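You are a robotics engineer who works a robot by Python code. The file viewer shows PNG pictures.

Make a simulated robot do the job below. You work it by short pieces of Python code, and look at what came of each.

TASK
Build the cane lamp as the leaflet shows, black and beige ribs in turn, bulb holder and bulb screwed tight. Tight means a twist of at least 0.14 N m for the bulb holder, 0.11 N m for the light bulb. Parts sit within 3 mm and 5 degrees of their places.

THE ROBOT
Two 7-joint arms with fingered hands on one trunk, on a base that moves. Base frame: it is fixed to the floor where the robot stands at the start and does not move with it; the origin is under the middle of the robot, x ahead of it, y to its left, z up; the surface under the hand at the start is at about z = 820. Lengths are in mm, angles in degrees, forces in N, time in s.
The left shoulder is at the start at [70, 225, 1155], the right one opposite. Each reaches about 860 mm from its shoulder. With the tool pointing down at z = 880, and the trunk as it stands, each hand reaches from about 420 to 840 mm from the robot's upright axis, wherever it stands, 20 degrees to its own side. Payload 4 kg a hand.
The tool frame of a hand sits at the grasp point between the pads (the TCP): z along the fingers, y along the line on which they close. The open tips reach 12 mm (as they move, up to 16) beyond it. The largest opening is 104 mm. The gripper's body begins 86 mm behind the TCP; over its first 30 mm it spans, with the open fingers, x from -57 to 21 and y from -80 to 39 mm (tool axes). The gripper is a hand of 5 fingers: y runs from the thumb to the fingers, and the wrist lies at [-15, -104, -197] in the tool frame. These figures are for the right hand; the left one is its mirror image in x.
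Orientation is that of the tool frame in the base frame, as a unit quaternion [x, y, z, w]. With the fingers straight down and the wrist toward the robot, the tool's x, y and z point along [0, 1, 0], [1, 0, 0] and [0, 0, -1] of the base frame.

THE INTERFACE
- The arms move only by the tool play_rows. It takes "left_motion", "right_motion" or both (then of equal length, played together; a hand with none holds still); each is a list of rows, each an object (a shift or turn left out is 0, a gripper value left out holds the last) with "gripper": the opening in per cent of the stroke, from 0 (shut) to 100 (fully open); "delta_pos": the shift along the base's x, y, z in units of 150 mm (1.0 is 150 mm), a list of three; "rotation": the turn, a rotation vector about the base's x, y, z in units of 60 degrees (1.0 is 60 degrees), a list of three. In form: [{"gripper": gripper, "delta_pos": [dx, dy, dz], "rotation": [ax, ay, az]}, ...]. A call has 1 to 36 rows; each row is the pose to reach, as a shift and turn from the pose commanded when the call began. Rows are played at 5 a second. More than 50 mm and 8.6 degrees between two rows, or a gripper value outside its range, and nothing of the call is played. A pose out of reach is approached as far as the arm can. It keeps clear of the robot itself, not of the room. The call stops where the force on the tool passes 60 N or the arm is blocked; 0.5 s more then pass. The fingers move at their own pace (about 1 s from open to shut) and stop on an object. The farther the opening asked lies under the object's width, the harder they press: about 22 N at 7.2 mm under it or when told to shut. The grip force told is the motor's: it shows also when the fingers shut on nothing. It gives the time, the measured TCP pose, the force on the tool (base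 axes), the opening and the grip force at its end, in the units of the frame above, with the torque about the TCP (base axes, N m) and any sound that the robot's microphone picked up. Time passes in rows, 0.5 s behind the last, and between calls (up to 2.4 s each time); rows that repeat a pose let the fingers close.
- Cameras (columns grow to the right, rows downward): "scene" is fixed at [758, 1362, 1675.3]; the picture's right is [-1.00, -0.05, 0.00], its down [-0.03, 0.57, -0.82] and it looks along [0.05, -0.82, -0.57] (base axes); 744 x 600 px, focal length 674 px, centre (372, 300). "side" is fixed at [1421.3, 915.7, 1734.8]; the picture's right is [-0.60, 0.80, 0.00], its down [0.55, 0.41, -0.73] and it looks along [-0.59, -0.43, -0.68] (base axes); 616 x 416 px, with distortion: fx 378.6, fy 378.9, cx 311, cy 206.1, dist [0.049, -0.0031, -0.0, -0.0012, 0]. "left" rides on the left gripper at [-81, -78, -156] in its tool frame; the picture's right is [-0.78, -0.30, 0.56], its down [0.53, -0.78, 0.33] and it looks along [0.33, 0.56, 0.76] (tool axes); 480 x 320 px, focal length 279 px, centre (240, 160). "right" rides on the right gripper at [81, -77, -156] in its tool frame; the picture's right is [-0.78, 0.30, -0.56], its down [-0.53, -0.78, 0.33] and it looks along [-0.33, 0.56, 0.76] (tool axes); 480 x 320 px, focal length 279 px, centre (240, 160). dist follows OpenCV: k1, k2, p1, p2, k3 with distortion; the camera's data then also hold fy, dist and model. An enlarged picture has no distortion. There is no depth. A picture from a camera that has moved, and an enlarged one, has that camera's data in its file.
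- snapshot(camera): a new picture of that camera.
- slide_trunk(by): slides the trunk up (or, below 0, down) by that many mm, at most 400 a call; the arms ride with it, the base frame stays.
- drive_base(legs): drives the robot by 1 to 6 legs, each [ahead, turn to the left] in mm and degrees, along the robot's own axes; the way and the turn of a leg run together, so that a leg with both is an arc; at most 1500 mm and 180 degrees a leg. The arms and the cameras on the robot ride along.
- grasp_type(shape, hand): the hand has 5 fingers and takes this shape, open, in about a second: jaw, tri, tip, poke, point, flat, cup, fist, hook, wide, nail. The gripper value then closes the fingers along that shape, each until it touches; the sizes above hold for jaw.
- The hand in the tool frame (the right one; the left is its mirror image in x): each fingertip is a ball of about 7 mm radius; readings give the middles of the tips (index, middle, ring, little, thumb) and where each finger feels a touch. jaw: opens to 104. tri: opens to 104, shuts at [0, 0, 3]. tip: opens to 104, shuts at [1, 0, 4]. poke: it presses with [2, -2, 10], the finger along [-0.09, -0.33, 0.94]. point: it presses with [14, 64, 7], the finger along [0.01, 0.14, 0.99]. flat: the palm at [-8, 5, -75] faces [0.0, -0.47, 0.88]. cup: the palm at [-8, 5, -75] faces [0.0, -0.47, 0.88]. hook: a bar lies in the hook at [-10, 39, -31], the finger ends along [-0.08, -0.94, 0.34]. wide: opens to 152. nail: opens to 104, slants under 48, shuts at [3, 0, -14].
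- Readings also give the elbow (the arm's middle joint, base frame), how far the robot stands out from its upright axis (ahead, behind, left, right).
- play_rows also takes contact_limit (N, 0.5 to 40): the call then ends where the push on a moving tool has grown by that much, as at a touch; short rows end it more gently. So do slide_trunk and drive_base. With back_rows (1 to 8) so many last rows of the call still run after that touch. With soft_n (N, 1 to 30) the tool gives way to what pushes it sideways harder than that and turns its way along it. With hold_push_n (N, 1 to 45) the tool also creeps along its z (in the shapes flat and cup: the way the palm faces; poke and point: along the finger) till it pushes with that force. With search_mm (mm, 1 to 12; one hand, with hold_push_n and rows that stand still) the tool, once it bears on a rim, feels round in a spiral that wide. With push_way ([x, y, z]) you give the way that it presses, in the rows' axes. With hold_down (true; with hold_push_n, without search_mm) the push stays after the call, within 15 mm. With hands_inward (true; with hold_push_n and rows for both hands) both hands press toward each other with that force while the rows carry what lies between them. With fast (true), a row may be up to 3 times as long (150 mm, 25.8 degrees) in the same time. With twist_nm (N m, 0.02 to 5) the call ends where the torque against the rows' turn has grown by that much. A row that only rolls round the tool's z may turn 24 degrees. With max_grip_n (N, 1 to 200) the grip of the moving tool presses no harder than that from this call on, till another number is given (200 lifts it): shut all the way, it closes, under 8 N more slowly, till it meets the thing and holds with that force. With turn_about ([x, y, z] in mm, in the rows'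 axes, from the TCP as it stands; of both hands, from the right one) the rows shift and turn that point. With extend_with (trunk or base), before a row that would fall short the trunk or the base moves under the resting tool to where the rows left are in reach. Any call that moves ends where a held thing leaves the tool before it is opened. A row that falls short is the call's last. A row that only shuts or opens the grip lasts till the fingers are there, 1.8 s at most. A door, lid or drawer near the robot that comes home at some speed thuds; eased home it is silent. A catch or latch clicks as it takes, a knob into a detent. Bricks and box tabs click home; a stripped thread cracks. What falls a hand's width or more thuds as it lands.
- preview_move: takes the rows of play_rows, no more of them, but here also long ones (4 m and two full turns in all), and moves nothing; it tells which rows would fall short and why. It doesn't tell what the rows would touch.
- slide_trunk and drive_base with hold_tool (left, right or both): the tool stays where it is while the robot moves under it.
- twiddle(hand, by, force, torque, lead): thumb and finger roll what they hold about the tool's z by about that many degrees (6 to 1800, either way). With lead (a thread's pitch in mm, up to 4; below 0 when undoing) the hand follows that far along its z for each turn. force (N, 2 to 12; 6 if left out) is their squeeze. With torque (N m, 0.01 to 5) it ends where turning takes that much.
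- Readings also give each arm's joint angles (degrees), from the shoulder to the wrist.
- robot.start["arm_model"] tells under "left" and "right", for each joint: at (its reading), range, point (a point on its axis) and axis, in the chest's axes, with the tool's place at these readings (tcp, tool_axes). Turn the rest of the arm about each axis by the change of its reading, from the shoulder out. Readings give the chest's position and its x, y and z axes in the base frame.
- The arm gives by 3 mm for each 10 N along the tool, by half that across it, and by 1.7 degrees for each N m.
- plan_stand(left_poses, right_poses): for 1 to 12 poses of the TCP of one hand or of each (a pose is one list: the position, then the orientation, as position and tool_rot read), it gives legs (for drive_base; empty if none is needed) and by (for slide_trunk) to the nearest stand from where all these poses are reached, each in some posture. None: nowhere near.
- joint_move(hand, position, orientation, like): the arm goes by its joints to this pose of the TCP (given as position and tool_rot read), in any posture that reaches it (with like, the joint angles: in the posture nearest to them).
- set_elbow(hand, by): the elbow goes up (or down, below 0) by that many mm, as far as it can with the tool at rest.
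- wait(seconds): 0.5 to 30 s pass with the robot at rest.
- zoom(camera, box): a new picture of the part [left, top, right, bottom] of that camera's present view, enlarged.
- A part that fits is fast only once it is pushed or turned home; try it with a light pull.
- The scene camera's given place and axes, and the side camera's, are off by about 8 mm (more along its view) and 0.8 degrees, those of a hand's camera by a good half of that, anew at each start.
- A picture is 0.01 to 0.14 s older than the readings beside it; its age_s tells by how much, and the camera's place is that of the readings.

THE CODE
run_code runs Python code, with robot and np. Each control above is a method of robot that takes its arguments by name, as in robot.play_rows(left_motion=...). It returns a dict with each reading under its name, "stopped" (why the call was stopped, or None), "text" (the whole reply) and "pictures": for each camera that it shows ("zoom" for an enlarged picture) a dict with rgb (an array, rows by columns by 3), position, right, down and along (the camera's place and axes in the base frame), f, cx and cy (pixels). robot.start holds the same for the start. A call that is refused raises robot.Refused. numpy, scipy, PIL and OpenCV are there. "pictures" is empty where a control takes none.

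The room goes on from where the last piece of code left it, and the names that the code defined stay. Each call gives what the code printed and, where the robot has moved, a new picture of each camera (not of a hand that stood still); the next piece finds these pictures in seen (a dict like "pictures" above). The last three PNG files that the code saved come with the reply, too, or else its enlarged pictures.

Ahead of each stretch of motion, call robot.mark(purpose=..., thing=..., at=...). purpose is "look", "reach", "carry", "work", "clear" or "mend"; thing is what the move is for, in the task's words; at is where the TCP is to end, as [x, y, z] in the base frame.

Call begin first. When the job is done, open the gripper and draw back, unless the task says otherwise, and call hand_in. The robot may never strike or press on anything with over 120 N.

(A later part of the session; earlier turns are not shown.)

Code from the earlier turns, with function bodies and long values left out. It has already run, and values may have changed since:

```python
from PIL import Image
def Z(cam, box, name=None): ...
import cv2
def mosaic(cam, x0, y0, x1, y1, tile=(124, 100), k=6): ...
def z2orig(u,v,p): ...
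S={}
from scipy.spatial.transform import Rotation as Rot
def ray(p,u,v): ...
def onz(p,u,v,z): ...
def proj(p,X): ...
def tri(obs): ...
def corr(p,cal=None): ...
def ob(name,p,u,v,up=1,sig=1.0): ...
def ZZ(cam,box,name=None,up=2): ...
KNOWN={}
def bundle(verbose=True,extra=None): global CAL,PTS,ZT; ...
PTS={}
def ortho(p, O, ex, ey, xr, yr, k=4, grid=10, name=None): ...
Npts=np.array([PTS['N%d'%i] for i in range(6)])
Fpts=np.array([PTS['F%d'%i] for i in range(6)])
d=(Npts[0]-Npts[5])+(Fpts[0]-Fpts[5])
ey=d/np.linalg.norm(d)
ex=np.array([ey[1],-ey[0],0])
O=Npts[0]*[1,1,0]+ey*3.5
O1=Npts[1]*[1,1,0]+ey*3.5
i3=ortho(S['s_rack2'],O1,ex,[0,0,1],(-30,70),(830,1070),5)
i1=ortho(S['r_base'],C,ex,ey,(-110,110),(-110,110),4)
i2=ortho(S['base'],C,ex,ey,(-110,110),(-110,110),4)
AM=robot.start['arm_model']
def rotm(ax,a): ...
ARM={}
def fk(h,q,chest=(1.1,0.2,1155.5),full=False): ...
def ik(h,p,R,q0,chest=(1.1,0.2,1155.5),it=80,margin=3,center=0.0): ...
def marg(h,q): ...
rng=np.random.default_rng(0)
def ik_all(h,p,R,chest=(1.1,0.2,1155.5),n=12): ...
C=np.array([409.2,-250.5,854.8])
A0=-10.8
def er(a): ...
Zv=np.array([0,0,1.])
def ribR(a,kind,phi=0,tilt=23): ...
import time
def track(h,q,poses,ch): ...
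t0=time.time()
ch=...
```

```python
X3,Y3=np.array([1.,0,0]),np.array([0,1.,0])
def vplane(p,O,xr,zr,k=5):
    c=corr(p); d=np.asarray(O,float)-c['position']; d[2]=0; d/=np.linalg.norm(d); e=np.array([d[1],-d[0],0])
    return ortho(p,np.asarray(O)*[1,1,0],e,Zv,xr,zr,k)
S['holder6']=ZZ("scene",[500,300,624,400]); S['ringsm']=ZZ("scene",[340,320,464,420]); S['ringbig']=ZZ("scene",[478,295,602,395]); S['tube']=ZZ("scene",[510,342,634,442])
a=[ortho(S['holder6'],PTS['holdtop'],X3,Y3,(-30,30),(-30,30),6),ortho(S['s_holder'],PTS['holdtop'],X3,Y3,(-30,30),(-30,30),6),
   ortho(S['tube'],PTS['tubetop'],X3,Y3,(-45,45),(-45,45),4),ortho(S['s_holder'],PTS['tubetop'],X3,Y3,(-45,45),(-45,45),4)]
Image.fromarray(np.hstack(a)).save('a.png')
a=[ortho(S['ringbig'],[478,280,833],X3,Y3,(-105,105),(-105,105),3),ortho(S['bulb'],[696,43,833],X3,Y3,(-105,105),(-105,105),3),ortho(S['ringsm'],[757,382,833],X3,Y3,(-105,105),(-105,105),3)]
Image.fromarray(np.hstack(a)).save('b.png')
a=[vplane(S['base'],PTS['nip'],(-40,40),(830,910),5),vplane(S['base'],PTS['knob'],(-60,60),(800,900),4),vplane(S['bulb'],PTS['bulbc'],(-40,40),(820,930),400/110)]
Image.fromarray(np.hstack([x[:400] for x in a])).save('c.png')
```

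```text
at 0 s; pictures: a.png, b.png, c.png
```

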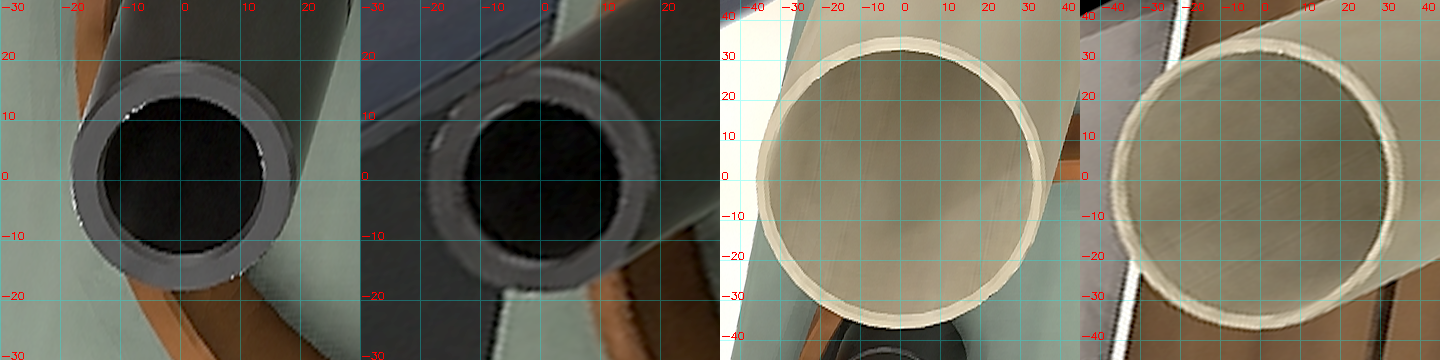

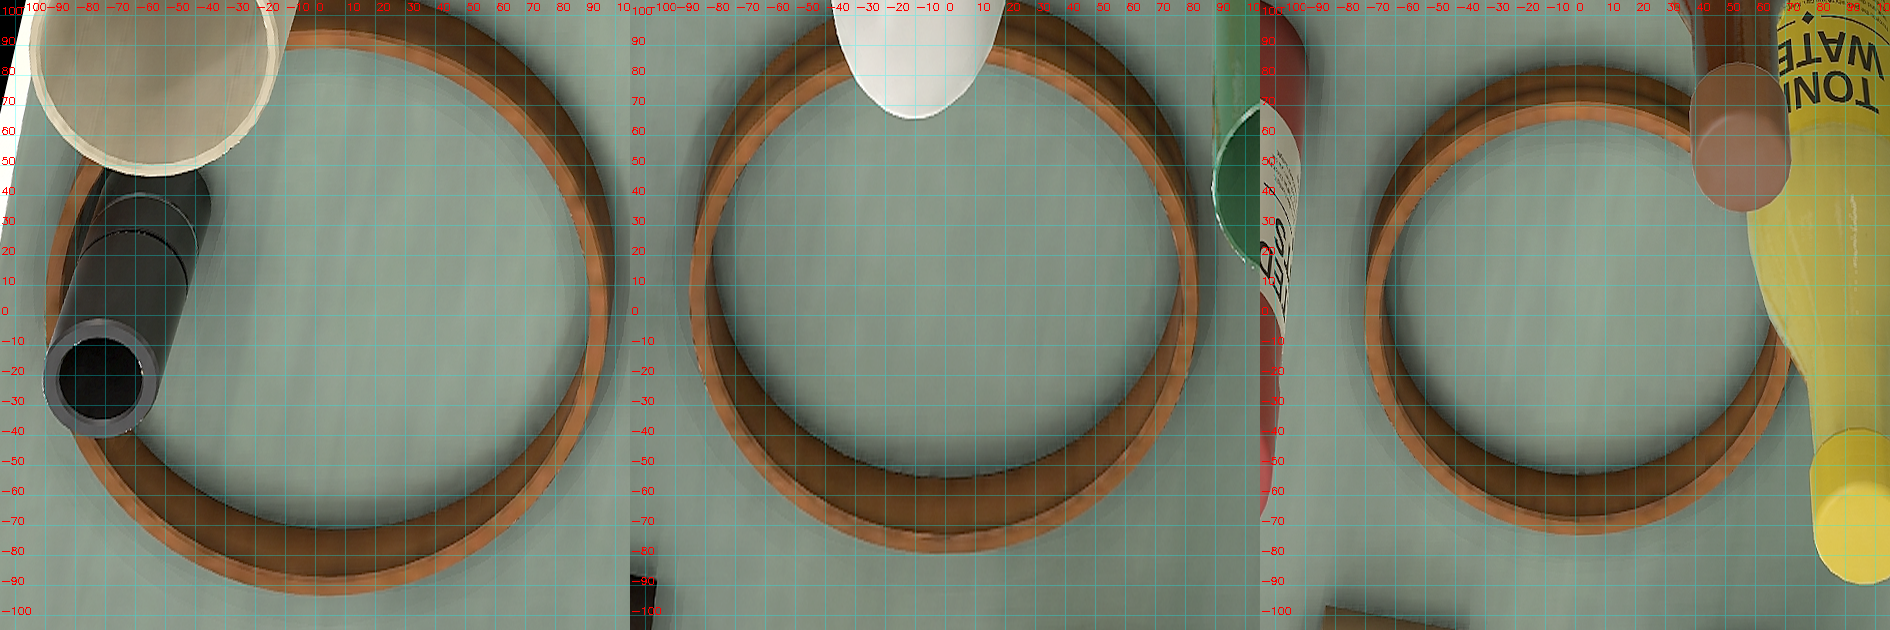

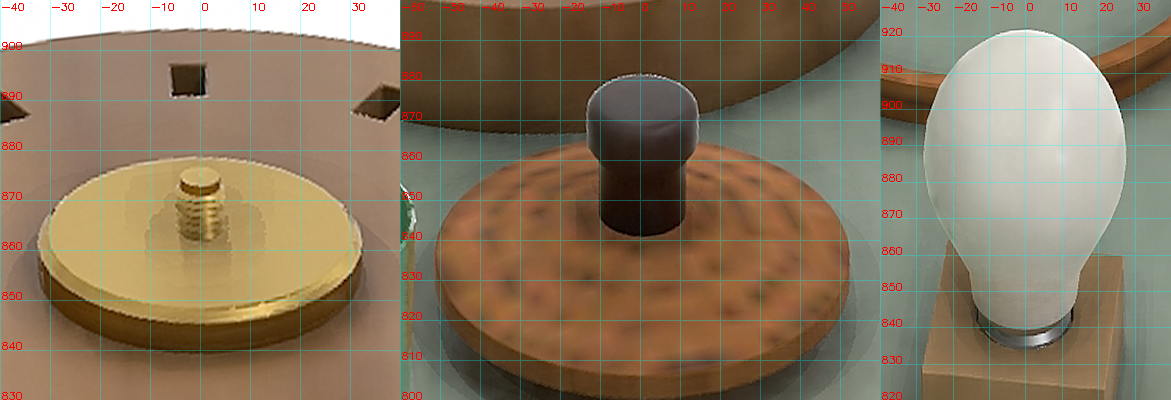

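```python
from scipy.spatial.transform import Slerp
from scipy.interpolate import CubicSpline, PchipInterpolator
LAST=robot.start
CMD={h:None for h in ('left','right')}
def upd(r):
    global LAST
    if 'left_position' in r: LAST=r
    return r
def pose(h,r=None):
    r=LAST if r is None else r
    return np.array(r[h+'_position'],float),Rot.from_quat(r[h+'_tool_rot']).as_matrix()
R0=np.array([[0,1,0],[1,0,0],[0,0,-1.]])
def Rz(a): return rotm([0,0,1],np.radians(a))
def down(yaw): return Rz(yaw)@R0
for h in CMD: CMD[h]=(pose(h)[0],R0.copy())
def make_path(start,wps,v=38,w=7.0,blend=0.5,n=None,g0=None,ease=True):
    # wps: list of (p,R,g); returns list of (p,R,g) rows along a corner-rounded path
    P=[start[0]]+[np.asarray(x[0],float) for x in wps]; Rs=[start[1]]
    for x in wps: Rs.append(Rs[-1] if x[1] is None else x[1])
    G=[g0]
    for x in wps: G.append(x[2] if len(x)>2 and x[2] is not None else G[-1])
    L=[max(np.linalg.norm(P[i+1]-P[i])/v,np.degrees(Rot.from_matrix(Rs[i+1]@Rs[i].T).magnitude())/w,1e-3) for i in range(len(wps))]
    s=np.concatenate([[0],np.cumsum(L)]); sl=Slerp(s,Rot.from_matrix(np.array(Rs))); Pa=np.array(P)
    def lin(t): return np.array([np.interp(t,s,Pa[:,k]) for k in range(3)])
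    def at(t):
        for i in range(1,len(s)-1):
            b=blend*min(L[i-1],L[i])
            if abs(t-s[i])<b:
                u=(t-s[i]+b)/(2*b)
                p=(1-u)**2*lin(s[i]-b)+2*u*(1-u)*Pa[i]+u*u*lin(s[i]+b)
                Rm=Rot.from_matrix(Rs[i]); r0=(sl(s[i]-b)*Rm.inv()).as_rotvec(); r1=(sl(s[i]+b)*Rm.inv()).as_rotvec()
                return p,(Rot.from_rotvec((1-u)**2*r0+u*u*r1)*Rm).as_matrix()
        return lin(t),sl(min(t,s[-1])).as_matrix()
    T=s[-1]; ta=min(2.0,T) if ease else 1e-6
    N=int(np.ceil(T+ta)) if n is None else n
    Tt=T+ta; out=[]
    for k in range(1,N+1):
        t=k/N*Tt
        u=t*t/(2*ta) if t<ta else (t-ta/2 if t<Tt-ta else T-(Tt-t)**2/(2*ta))
        u=min(max(u,0),T); p,R=at(u)
        g=None if G[-1] is None else float(np.interp(u,s,[G[j] if G[j] is not None else next(x for x in G if x is not None) for j in range(len(G))]))
        out.append((p,R,g))
    return out
def to_rows(start,path):
    rows=[]
    for p,R,g in path:
        d={'delta_pos':[float(x) for x in (p-start[0])/150],'rotation':[float(x) for x in np.degrees(Rot.from_matrix(R@start[1].T).as_rotvec())/60]}
        if g is not None: d['gripper']=float(np.clip(g,0,100))
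        rows.append(d)
    return rows
def brief(r,hs=('left','right')):
    if r.get('stopped'): print('STOPPED:',r['stopped'])
    for h in hs:
        p,R=pose(h,r); e=np.degrees(Rot.from_matrix(R@CMD[h][1].T).as_rotvec())
        print('t%.1f'%r['time'],h,p,'err',p-CMD[h][0],e,'F',r[h+'_wrist_force'],'M',r[h+'_moment'],'w',r[h+'_grip_width'],'gf',r[h+'_grasp_force'],'q',np.round(r[h+'_joint angles']).astype(int),'elb',np.round(r[h+'_elbow']).astype(int))
    extra=[l for l in r['text'].split('\n') if not any(l.startswith(k) for k in ('time','left_pos','left_tool','left_wrist_force:','left_moment:','left_grip','left_grasp','left_shape','left_fingertips','left_joint','left_elbow','right_pos','right_tool','right_wrist_force:','right_moment:','right_grip','right_grasp','right_shape','right_fingertips','right_joint','right_elbow','trunk travel','robot x','stands out','chest '))]
    for l in extra: print('   ',l)
GR={'left':100.,'right':100.}
def play(paths,quiet=False,**kw):
    n=max(len(p) for p in paths.values())
    paths={h:p+[p[-1]]*(n-len(p)) for h,p in paths.items()}
    for i in range(0,n,36):
        args={h+'_motion':to_rows(CMD[h],p[i:i+36]) for h,p in paths.items()}
        r=upd(robot.play_rows(**args,**kw))
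        for h,p in paths.items():
            last=p[i:i+36][-1]
            CMD[h]=(last[0].copy(),last[1].copy())
            if last[2] is not None: GR[h]=last[2]
            if r.get('stopped') or kw.get('hold_push_n') or kw.get('soft_n'): CMD[h]=pose(h)
        if r.get('stopped'): break
    if not quiet: brief(r,list(paths))
    return r
def path(h,wps,**k):
    usesg=any(len(x)>2 and x[2] is not None for x in wps)
    return make_path(CMD[h],wps,g0=GR[h] if usesg else None,**k)
def prev(paths):
    n=max(len(p) for p in paths.values())
    paths={h:p+[p[-1]]*(n-len(p)) for h,p in paths.items()}
    r=robot.preview_move(**{h+'_motion':to_rows(CMD[h],p[:36]) for h,p in paths.items()}); print(r['text']); return r
H=PTS['holdtop'].copy()
pl=path('left',[([H[0],H[1],935],down(-20),62)])
r=prev({'left':pl}); print(r.keys(),len(pl))
pl=path('left',[([H[0],H[1],935],down(-20),62),([H[0],H[1],852],None),([H[0],H[1],1000],None),([409,-250,1000],down(-55)),([409,-250,890],None)],v=48)
r=prev({'left':pl}); print(len(pl))
```

```text
every row is in reach
left fingertips at the last pose, as now bent (base frame): [[472.0, 276.0, 932.0], [479.0, 292.0, 931.0], [486.0, 307.0, 935.0], [488.0, 323.0, 954.0], [364.0, 322.0, 933.0]]
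dict_keys(['stopped', 'text', 'every row is in reach', 'left fingertips at the last pose, as now bent (base frame)', 'pictures']) 11
every row is in reach
left fingertips at the last pose, as now bent (base frame): [[437.0, -300.0, 887.0], [452.0, -291.0, 886.0], [466.0, -282.0, 890.0], [477.0, -271.0, 909.0], [375.0, -201.0, 888.0]]
28
at 0 s; pictures: scene, side
```

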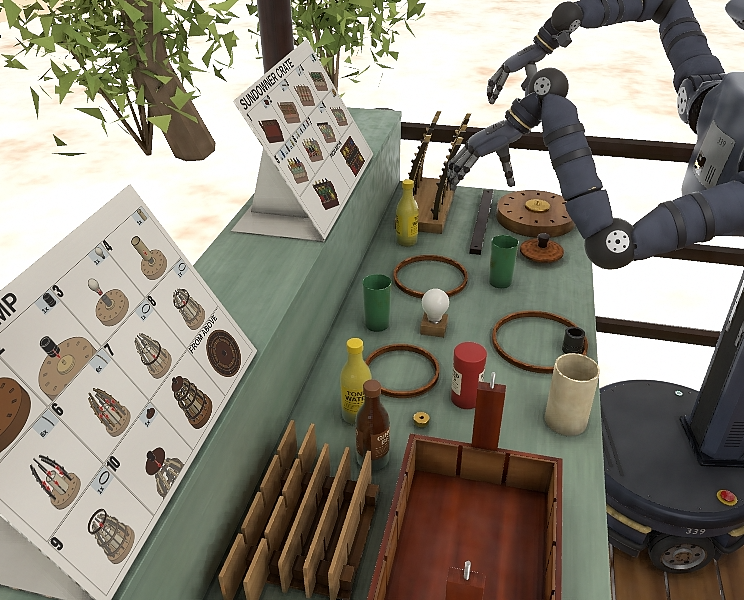

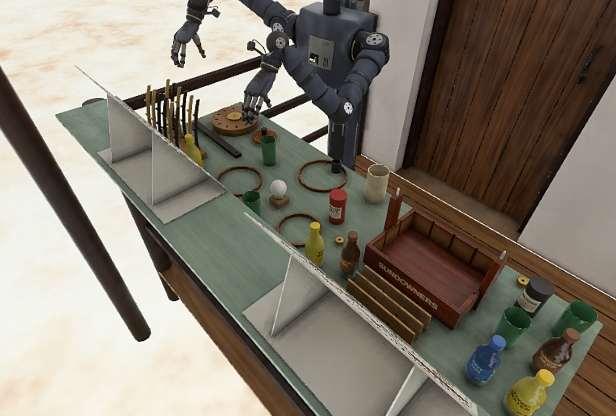

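```python
def sim(h,pth,q=None,ch=None,center=0.0,every=2):
    q=np.array(LAST[h+'_joint angles']) if q is None else q
    ch=LAST['chest position'] if ch is None else ch
    for i,x in enumerate(pth):
        q,e=ik(h,x[0],x[1],q,ch,it=16 if center else 40,center=center)
        _,_,P,_=fk(h,q,ch,True)
        if i%every==0 or i==len(pth)-1: print(i,np.round(x[0]),'e%.1f'%e,np.round(q).astype(int),'elb',np.round(P[3]),'wr',np.round(P[5]))
    return q
sim('left',pl,center=0.0)
sim('left',pl,center=0.2)
robot.mark(purpose='reach',thing='bulb holder',at=[419,301,853])
r=upd(robot.grasp_type(shape='tip',hand='left')); print(r['text'])
```

```text
0 [ 598.   94. 1078.] e0.0 [  70   16  -39   97   35 -112   43] elb [ 378.  305. 1062.] wr [ 493.  110. 1275.]
2 [ 551.  148. 1040.] e0.0 [  60   27  -34  112   41 -111   40] elb [ 338.  365. 1020.] wr [ 449.  173. 1238.]
4 [497. 211. 997.] e0.1 [  45   41  -24  125   49 -104   34] elb [263. 436. 988.] wr [ 398.  246. 1194.]
6 [443. 273. 954.] e0.2 [ 20  57  -7 133  58 -89  25] elb [153. 500. 991.] wr [ 348.  319. 1151.]
8 [419. 301. 884.] e0.0 [ -5  59   4 133  56 -74  15] elb [ 77. 508. 985.] wr [ 327.  351. 1081.]
10 [419. 301. 915.] e0.0 [ -1  61   6 134  60 -78  17] elb [ 89. 515. 997.] wr [ 326.  351. 1112.]
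12 [419. 278. 985.] e0.0 [ 20  64  -3 136  69 -87  24] elb [ 139.  523. 1028.] wr [ 327.  330. 1183.]
14 [ 418.  199. 1000.] e0.1 [ 41  53 -22 138  65 -97  33] elb [ 220.  484. 1014.] wr [ 331.  259. 1197.]
16 [ 416.  106. 1000.] e0.0 [  52   36  -37  137   57 -103   39] elb [ 296.  411. 1000.] wr [ 336.  174. 1197.]
18 [ 414.   12. 1000.] e0.0 [  58   21  -49  130   51 -105   42] elb [ 344.  330. 1001.] wr [ 341.   89. 1197.]
20 [ 412.  -81. 1000.] e0.0 [  62    7  -56  119   46 -102   41] elb [ 368.  251. 1012.] wr [ 348.    2. 1197.]
22 [ 410. -175. 1000.] e0.0 [ 66  -6 -61 105  44 -96  38] elb [ 372.  176. 1029.] wr [ 355.  -85. 1197.]
24 [ 409. -244.  976.] e0.0 [ 66 -14 -66  92  42 -88  34] elb [ 362.  127. 1033.] wr [ 361. -150. 1173.]
26 [ 409. -250.  901.] e0.0 [ 59 -12 -72  90  36 -80  33] elb [347. 137. 997.] wr [ 361. -156. 1099.]
27 [ 409. -250.  890.] e0.2 [ 58 -12 -73  89  36 -79  33] elb [345. 139. 992.] wr [ 361. -156. 1087.]
0 [ 598.   94. 1078.] e0.0 [  78   23  -51   97   46 -105   52] elb [ 376.  340. 1102.] wr [ 493.  110. 1275.]
2 [ 551.  148. 1040.] e0.0 [ 84  44 -68 112  61 -89  58] elb [ 322.  439. 1139.] wr [ 449.  173. 1238.]
4 [497. 211. 997.] e0.0 [ 82  62 -73 125  64 -77  52] elb [ 241.  508. 1137.] wr [ 398.  246. 1194.]
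6 [443. 273. 954.] e0.0 [ 73  81 -73 133  66 -62  39] elb [ 139.  549. 1141.] wr [ 348.  319. 1151.]
8 [419. 301. 884.] e0.0 [ 60  88 -76 133  57 -47  36] elb [ 101.  554. 1144.] wr [ 327.  351. 1081.]
10 [419. 301. 915.] e0.0 [ 61  89 -70 134  64 -51  33] elb [  96.  555. 1149.] wr [ 327.  351. 1112.]
12 [419. 278. 985.] e0.0 [ 68  86 -61 136  75 -64  32] elb [ 114.  553. 1148.] wr [ 327.  330. 1183.]
14 [ 418.  199. 1000.] e0.0 [ 73  70 -61 138  72 -74  42] elb [ 196.  530. 1127.] wr [ 331.  259. 1197.]
16 [ 416.  106. 1000.] e0.0 [ 81  52 -70 137  66 -79  52] elb [ 288.  473. 1127.] wr [ 336.  174. 1197.]
18 [ 414.   12. 1000.] e0.0 [ 88  34 -79 130  64 -78  59] elb [ 354.  396. 1151.] wr [ 341.   89. 1197.]
20 [ 412.  -81. 1000.] e0.0 [ 93  18 -85 119  64 -74  61] elb [ 390.  309. 1173.] wr [ 348.    2. 1197.]
22 [ 410. -175. 1000.] e0.0 [ 95   3 -87 105  65 -70  57] elb [ 400.  222. 1183.] wr [ 355.  -85. 1197.]
24 [ 409. -244.  976.] e0.0 [ 92  -8 -89  92  64 -66  51] elb [ 395.  159. 1167.] wr [ 361. -150. 1173.]
26 [ 409. -250.  901.] e0.0 [ 81  -9 -92  90  54 -63  51] elb [ 390.  153. 1107.] wr [ 361. -156. 1099.]
27 [ 409. -250.  890.] e0.0 [ 78  -9 -91  89  51 -64  50] elb [ 387.  154. 1090.] wr [ 361. -156. 1087.]
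time: 0.9
left_position: [604.1, 86.2, 1083.3]
left_tool_rot: [0.706, 0.708, 0.001, 0.001]
left_wrist_force: [0.2, 0.1, 0.1]
left_moment: [-0.01, -0.03, -0.01]
left_grip_width: 103.7
left_grasp_force: 0.1
left_shape: tip
left_fingertips: [[-0.7, 57.8, 2.6], [9.4, -3.2, -43.1], [25.1, -8.0, -49.9], [35.6, -9.8, -54.8], [0.0, -58.6, 2.0]]
left_joint angles: [68.6, 10.4, -34.1, 94.4, 27.5, -114.3, 38.2]
left_elbow: [381.4, 273.2, 1050.3]
right_position: [487.2, -369.7, 1100.4]
right_tool_rot: [0.707, 0.707, 0.0, -0.001]
right_wrist_force: [-0.9, -0.3, 0.1]
right_moment: [-0.02, 0.01, 0.0]
right_grip_width: 103.6
right_grasp_force: 0.1
right_shape: jaw
right_fingertips: [[6.1, 57.7, 3.4], [-11.7, 58.7, 4.7], [-27.3, 59.0, 0.1], [-42.3, 57.0, -19.0], [0.6, -59.2, 2.0]]
right_joint angles: [-4.9, 115.4, 15.7, 115.1, 96.4, -56.4, 35.8]
right_elbow: [102.7, -521.4, 1299.3]
trunk travel left (down, up): [-650.0, 290.0]
robot x, y, heading: [-0.7, 0.4, -0.3]
stands out: [672.0, 270.0, 344.0, 600.0]
chest position: [1.0, 0.2, 1155.5]
chest axes: [[1.0, 0.0, -0.0001], [0.0, 1.0, 0.0001], [0.0001, -0.0001, 1.0]]
at 1 s; pictures: scene, side
```

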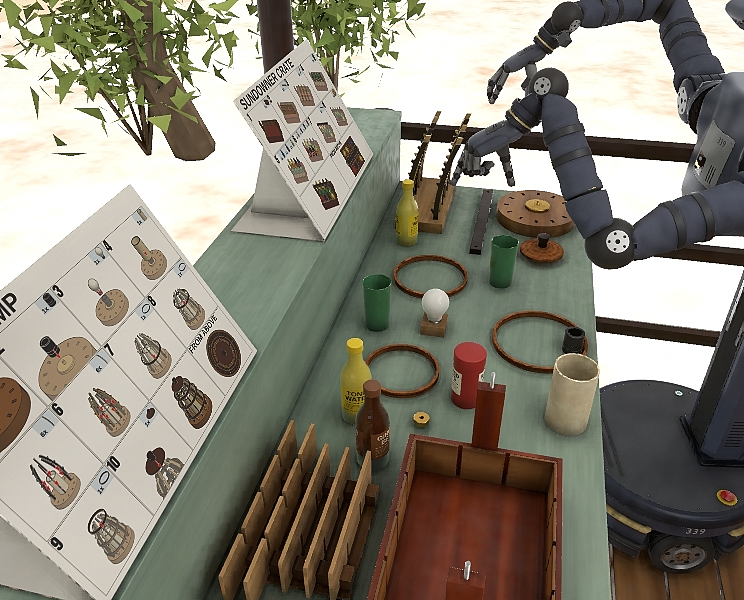

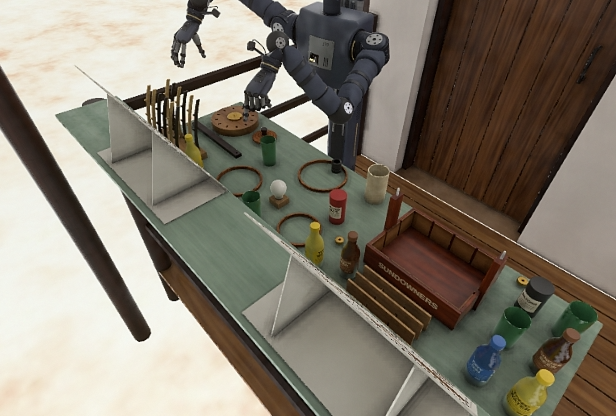

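```python
S['base2']=ZZ("scene",[480,165,604,265]); S['s_base2']=ZZ("side",[190,90,294,160])
S['l_0']=ZZ("left",[0,0,480,320])
robot.mark(purpose='reach',thing='bulb holder',at=[419,301,853])
pl=path('left',[([H[0],H[1],925],down(-20),62)])
r=play({'left':pl})
print(r['pictures'].keys(), r['left_fingertips'])
S['l_h1']=ZZ("left",[0,0,480,320],'a.png',3)
S['sc_h1']=ZZ("scene",[510,270,634,370],'b.png',1)
S['s_h1']=ZZ("side",[286,115,390,185],'c.png',2)
```

```text
t3.6 left [419.8 302.5 924.7] err [ 0.31  1.7  -0.3 ] [ 0.09  0.07 -0.11] F [-0.9, -0.1, 0.2] M [0.0, 0.02, 0.02] w 51.5 gf 0.1 q [ 15  88 -22 134  66 -54  31] elb [  93  554 1144]
    left joints allow a turn about the tool's z of: [210.0, -60.0]
dict_keys([]) [[0.2, 31.2, 4.8], [8.7, -4.0, -49.3], [26.0, -6.4, -57.3], [35.8, -8.0, -62.7], [-0.3, -32.8, 3.9]]
at 4 s; pictures: scene, left, side, a.png, b.png, c.png
```

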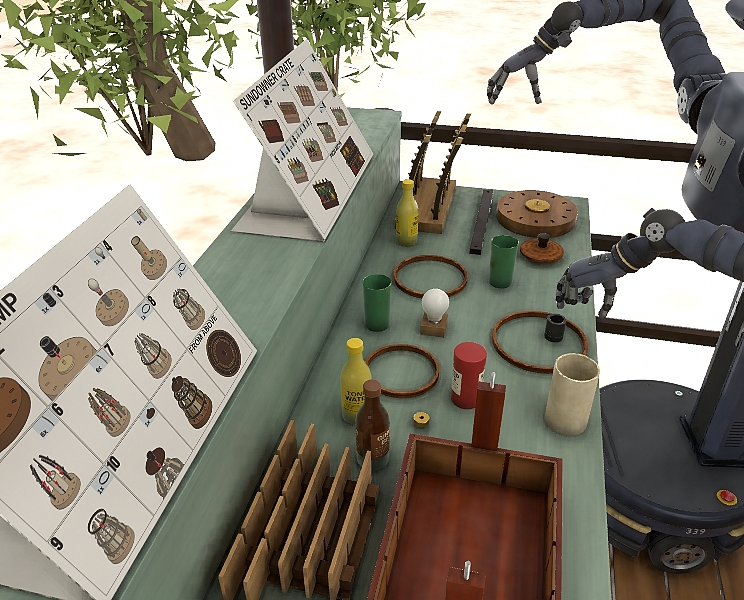

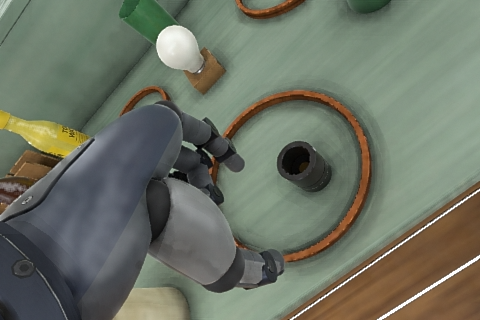

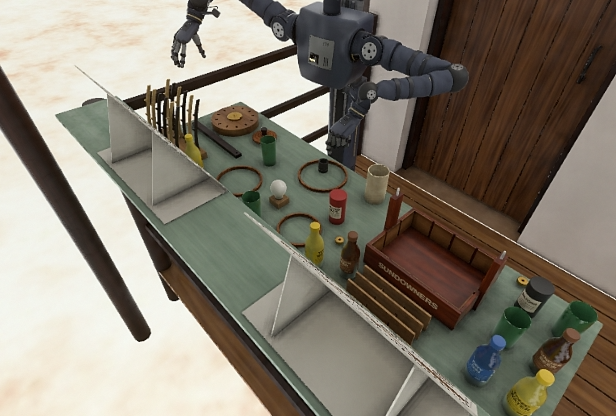

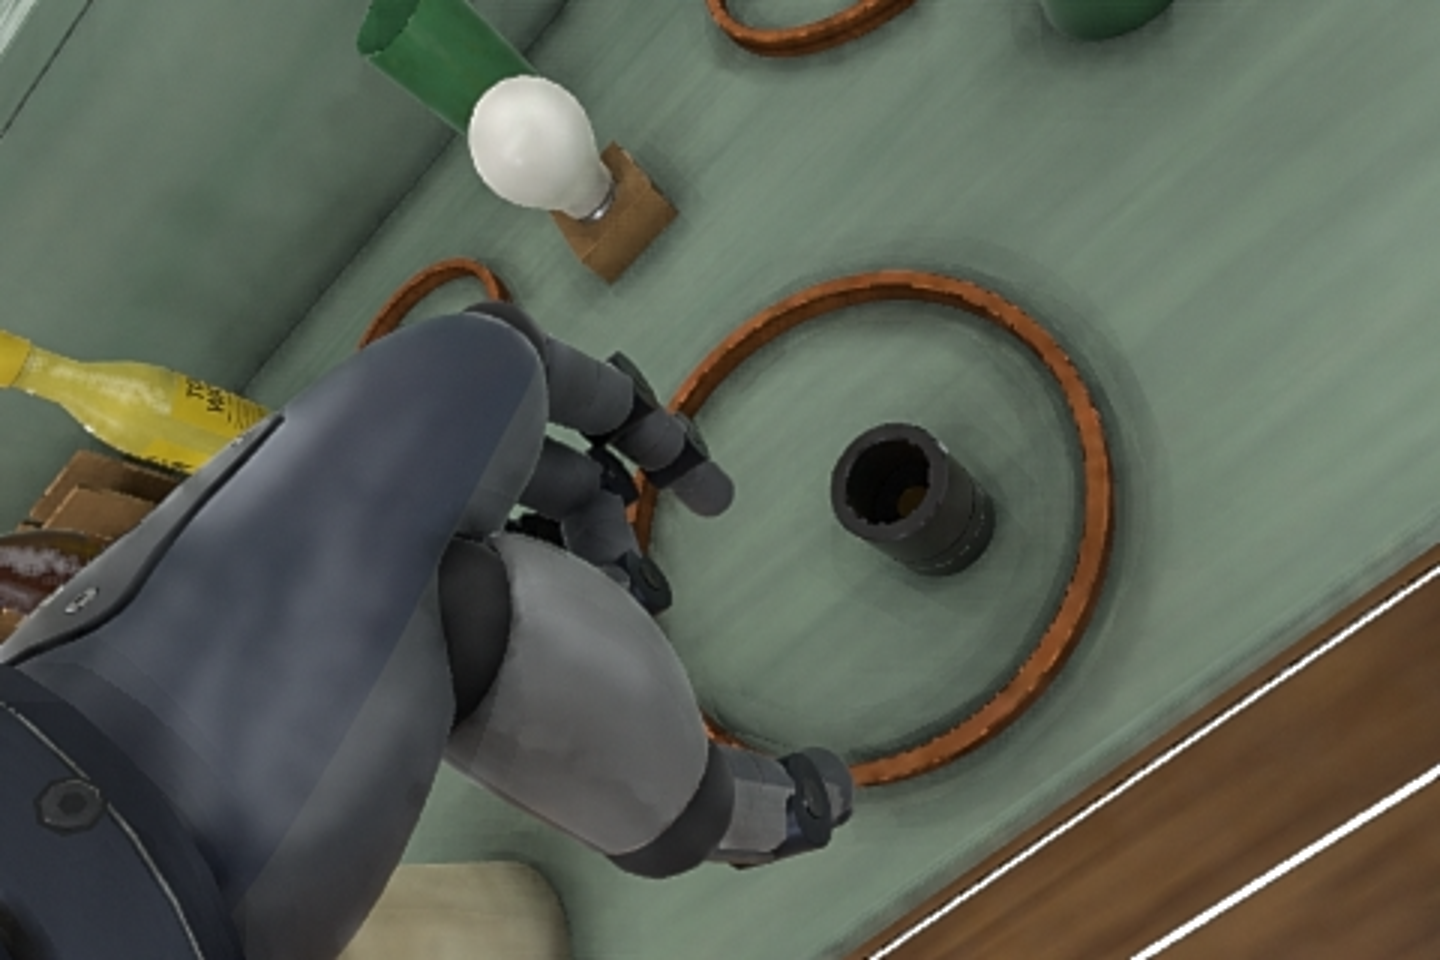

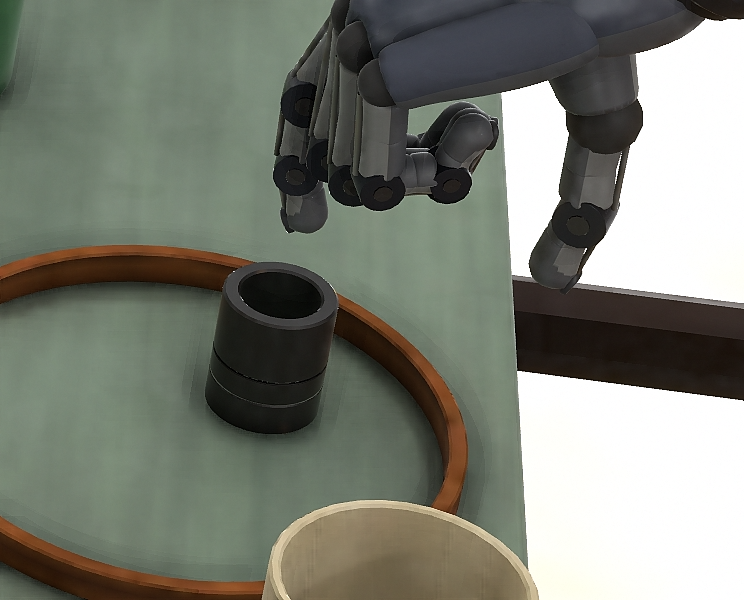

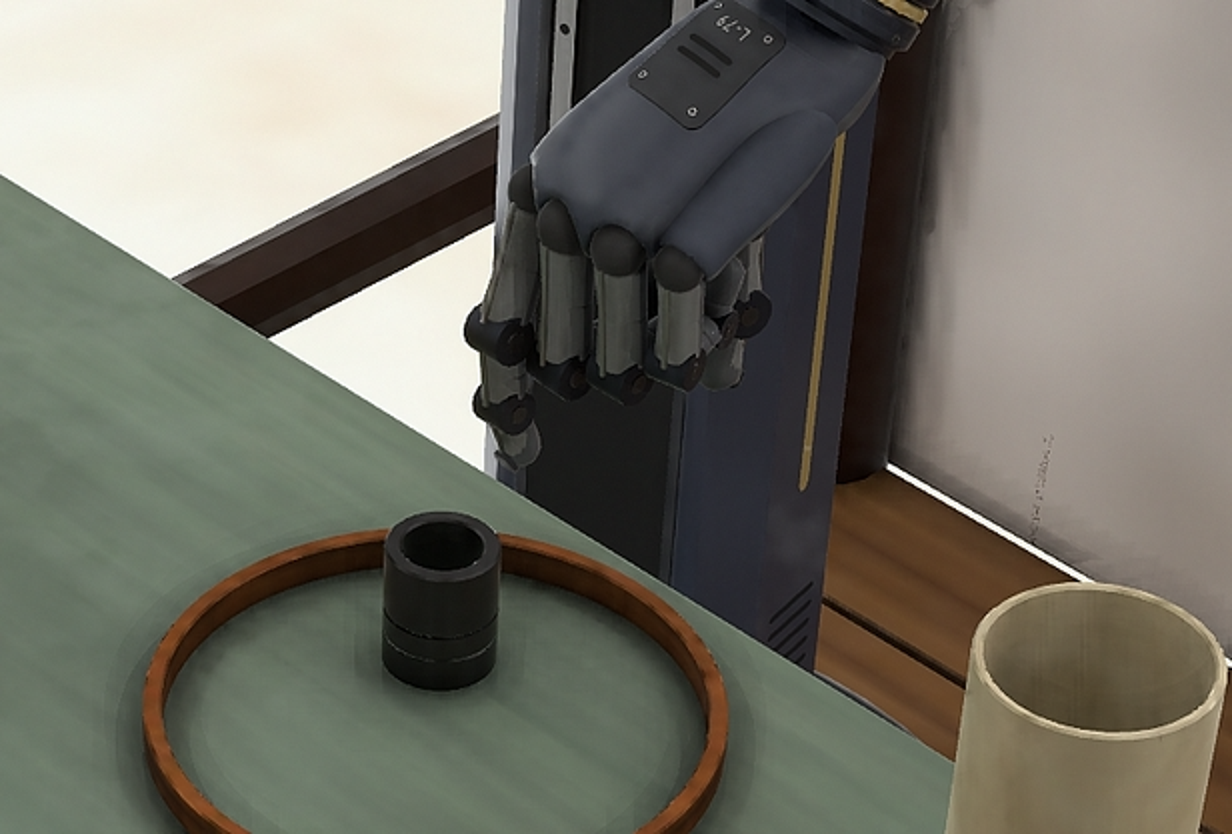

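```python
S['l_h2']=ZZ("left",[200,130,350,290],'a.png',3)
S['l_h3']=ZZ("left",[140,15,260,100],'b.png',2)
def tips(h,r=None):
    r=LAST if r is None else r
    p,R=pose(h,r); return p+np.array(r[h+'_fingertips'])@R.T
T=tips('left'); print(T)
for k,up in (('sc_h1',1),('s_h1',2),('l_h2',3)): print(k,proj(corr(S[k]),T[[0,4]])*up)
print(tri([(corr(S['sc_h1']),280,293),(corr(S['s_h1']),221.5,273.5)]))
print(proj(corr(S['l_h3']),np.array([PTS[n] for n in ('bs_a','bs_b','bs_c','bs_d','T_b','bulbc')]))*2)
```

```text
[[449.16 291.97 919.85]
 [419.09 311.96 974.02]
 [422.8  329.02 982.04]
 [424.67 338.77 987.45]
 [388.89 313.5  920.85]]
sc_h1 [[320.52 219.93]
 [526.72 260.61]]
s_h1 [[533.61 444.48]
 [697.05 377.11]]
l_h2 [[481.91 243.53]
 [658.36 737.04]]
(array([448.65, 259.08, 865.85]), [array([-0.4,  0.9]), array([-0.1, -0.5])])
[[347.52 405.88]
 [425.52 529.72]
 [610.2  336.18]
 [512.26 224.43]
 [505.32 590.46]
 [305.67 230.84]]
at 4 s; pictures: a.png, b.png
```

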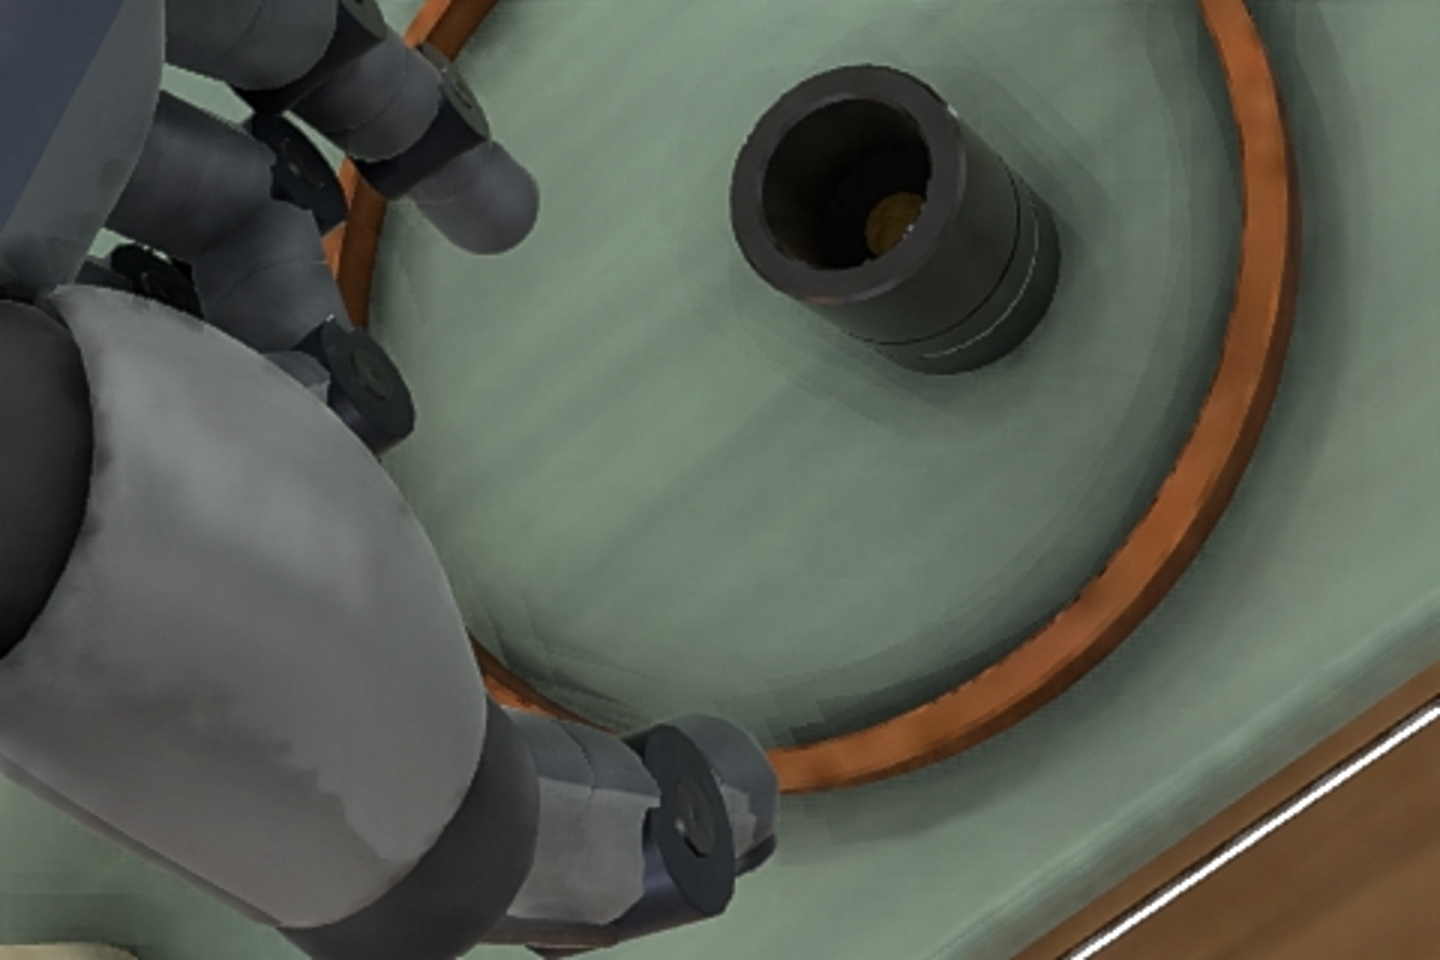

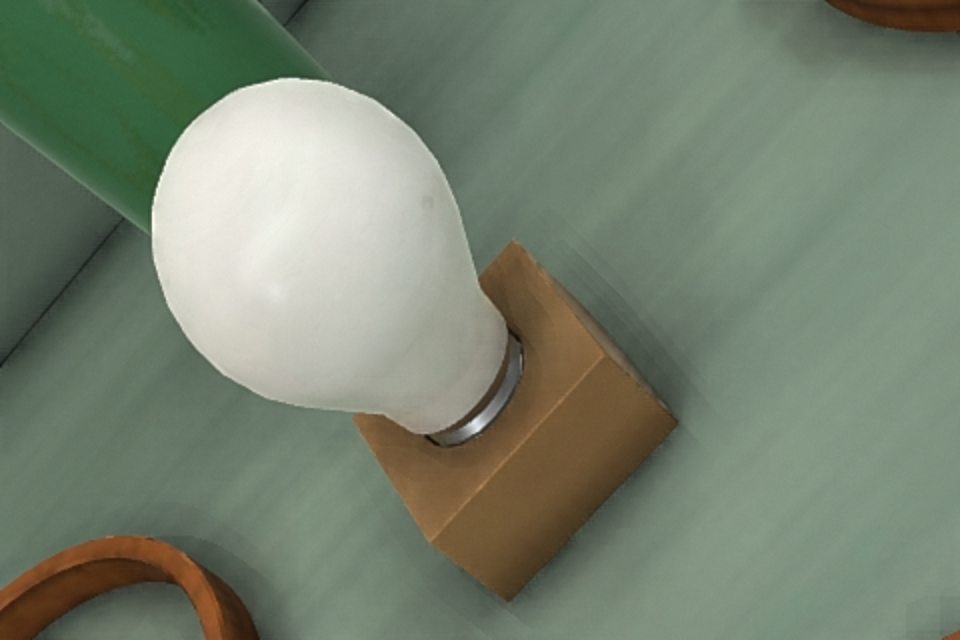

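```python
r=robot.snapshot(camera='left'); print(r['text']); print(r.keys())
print(LAST['text'])
```

```text
taken
dict_keys(['stopped', 'text', 'taken', 'pictures'])
time: 3.6
left_position: [419.8, 302.5, 924.7]
left_tool_rot: [0.82, 0.573, 0.0, -0.001]
left_wrist_force: [-0.9, -0.1, 0.2]
left_moment: [0.0, 0.02, 0.02]
left_grip_width: 51.5
left_grasp_force: 0.1
left_shape: tip
left_fingertips: [[0.2, 31.2, 4.8], [8.7, -4.0, -49.3], [26.0, -6.4, -57.3], [35.8, -8.0, -62.7], [-0.3, -32.8, 3.9]]
left_joint angles: [15.4, 88.4, -21.9, 133.8, 66.4, -53.6, 31.0]
left_elbow: [92.6, 554.5, 1144.1]
right_position: [487.2, -369.5, 1100.3]
right_tool_rot: [0.707, 0.707, 0.0, -0.001]
right_wrist_force: [0.2, 0.4, -0.2]
right_moment: [0.03, -0.01, -0.01]
right_grip_width: 103.6
right_grasp_force: 0.2
right_shape: jaw
right_fingertips: [[6.1, 57.7, 3.4], [-11.7, 58.7, 4.7], [-27.3, 59.0, 0.1], [-42.3, 57.0, -19.0], [0.6, -59.2, 2.0]]
right_joint angles: [-4.9, 115.3, 15.6, 115.1, 96.3, -56.4, 35.9]
right_elbow: [102.7, -521.4, 1299.3]
left joints allow a turn about the tool's z of: [210.0, -60.0]
trunk travel left (down, up): [-650.0, 290.0]
robot x, y, heading: [-0.7, 0.4, -0.3]
stands out: [562.0, 270.0, 624.0, 600.0]
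chest position: [-0.7, -0.6, 1154.8]
chest axes: [[1.0, -0.0002, -0.0003], [0.0002, 1.0, -0.0001], [0.0003, 0.0001, 1.0]]
at 4 s; pictures: none, as the robot has not moved
```

```python
r=upd(robot.wait(seconds=0.5)); brief(r,['left']); print(r['left_fingertips'])
T=tips('left'); print(T)
for k,up in (('sc_h1',1),('s_h1',2),('l_h2',3)): print(k,proj(corr(S[k]),T[[0,4]])*up, S[k]['position'])
```

```text
t4.3 left [419.7 302.5 924.8] err [ 0.21  1.7  -0.2 ] [ 0.12  0.23 -0.04] F [-0.3, 0.2, 0.7] M [0.02, 0.01, -0.02] w 63.5 gf 0.2 q [ 16  88 -22 134  66 -54  31] elb [  94  556 1142]
    left_mean force: [0.23, 0.39, -0.1]
    right_mean force: [-0.13, -0.24, -0.17]
[[-0.3, 39.3, 4.0], [9.7, -2.7, -46.8], [25.0, -7.2, -55.2], [36.7, -7.9, -61.8], [0.8, -41.2, 3.4]]
[[456.5  288.76 920.63]
 [420.67 312.44 971.62]
 [421.72 328.34 980.05]
 [425.1  339.55 986.66]
 [381.26 317.38 921.58]]
sc_h1 [[295.95 211.72]
 [554.53 266.48]] [ 758.  1362.  1675.3]
s_h1 [[511.85 449.8 ]
 [720.54 368.4 ]] [1421.3  915.7 1734.8]
l_h2 [[463.27 189.02]
 [675.89 822.7 ]] [ 319.5  251.9 1080.7]
at 4 s; pictures: scene, side
```

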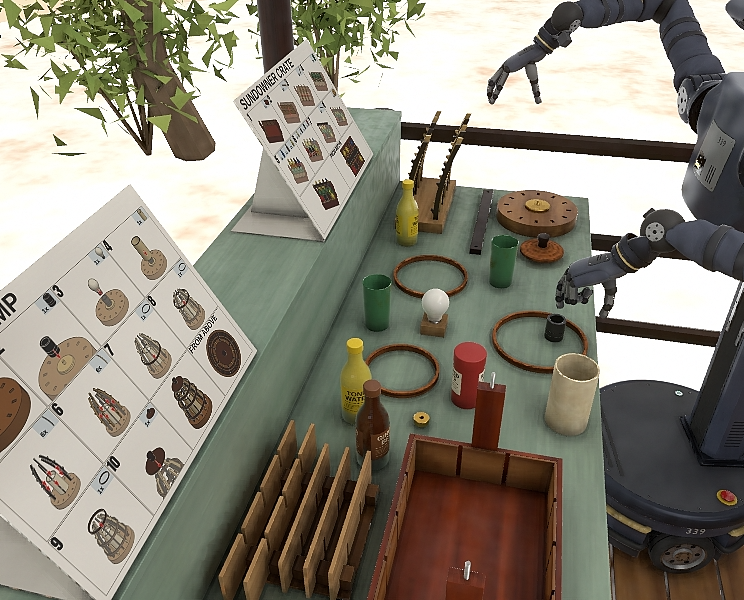

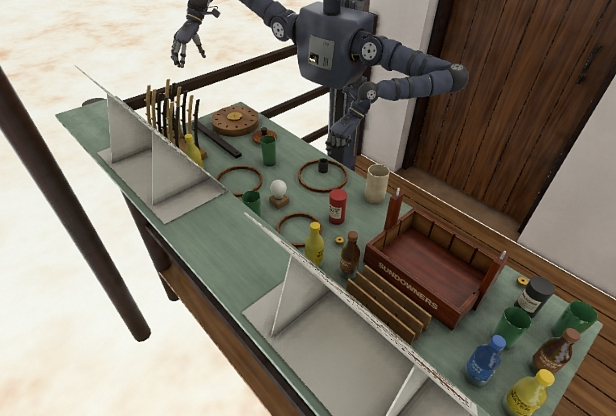

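```python
p,R=pose('left')
KNOWN['li1']=(p+R@np.array([0,38.6,4.0]),0.7);KNOWN['lt1']=(p+R@np.array([0.2,-39.8,3.4]),0.7)
ob('li1',S['sc_h1'],304.5,211,sig=2);ob('lt1',S['sc_h1'],556,265,sig=2)
ob('li1',S['s_h1'],517,444,2,1.5);ob('lt1',S['s_h1'],722,366,2,1.5)
ob('li1',S['l_h2'],486,202,3,1.5);ob('lt1',S['l_h2'],708,783,3,2.5)
ob('hold2',S['sc_h1'],280.5,293);ob('hold2',S['s_h1'],443,546,2);ob('hold2',S['l_h2'],846,183,3)
for n,uv in dict(bs_b=(430,542),bs_c=(606,352),bs_d=(514,240),T_b=(509,602),T_c=(679,423)).items(): ob(n,S['l_h3'],*uv,up=2,sig=1.5)
ob('T_c',S['l_2'],632,333,2,1.5)
sd=bundle()
for n in ('hold2','nip','bulbc','tubetop','s0','N0','li1','lt1'): print(n,PTS[n],sd[n])
print(KNOWN)
```

```text
cost 22.537384573537594 n 281 zt 820.8050546352334
scene [-0.16 -1.65 -1.91 -0.2  -0.11  0.76] [3.65 2.53 4.17 0.11 0.15 0.16]
side [-3.43  0.38  1.78 -0.23  0.32 -0.21] [3.71 3.2  4.41 0.13 0.15 0.16]
left [-5.79  3.07 -2.46 -0.22 -0.01  0.38] [1.13 1.13 1.69 0.21 0.24 0.17]
right [ 1.17 -0.41  8.05 -0.04  0.04 -0.44] [2.07 2.15 1.86 0.23 0.22 0.19]
  res bs_c left [-1.   -4.31]
  res lt1 left [-0.93  4.42]
hold2 [449.91 258.63 865.27] [0.7  0.8  0.79]
nip [ 411.37 -249.03  873.86] [1.8  2.66 1.5 ]
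bulbc [693.52 241.11 888.26] [1.1  1.41 1.27]
tubetop [469.09 498.36 942.67] [1.22 1.53 1.42]
s0 [ 490.19 -265.17  854.52] [1.73 2.21 1.25]
N0 [ 635.07 -178.11 1055.08] [1.74 2.12 1.5 ]
li1 [455.75 289.25 920.81] [0.57 0.57 0.59]
lt1 [382.45 316.23 921.27] [0.57 0.59 0.6 ]
{'li1': (array([455.95, 289.28, 920.63]), 0.7), 'lt1': (array([382.37, 316.34, 921.58]), 0.7)}
at 4 s; pictures: none, as the robot has not moved
```

```python
def off(h): return pose(h)[0]-CMD[h][0]
H=PTS['hold2'].copy(); o=off('left')
robot.mark(purpose='reach',thing='bulb holder',at=[450,259,855])
pl=path('left',[(np.array([H[0],H[1],900])-o,None),(np.array([H[0],H[1],855])-o,None)],v=20,blend=0.35)
r=play({'left':pl})
S['l_h4']=ZZ("left",[190,150,330,290],'a.png',2)
S['sc_h4']=ZZ("scene",[500,270,624,370],'b.png',1)
S['s_h4']=ZZ("side",[276,125,380,195],'c.png',2)
```

```text
t6.2 left [449.8 258.  855.1] err [ 0.1   1.07 -0.1 ] [-0.04  0.25 -0.04] F [0.0, 0.2, -0.2] M [0.01, 0.01, -0.04] w 63.5 gf 0.0 q [ 19  65 -30 128  49 -64  30] elb [ 134  520 1022]
    left joints allow a turn about the tool's z of: [210.0, -60.0]
at 6 s; pictures: scene, left, side, a.png, b.png, c.png
```

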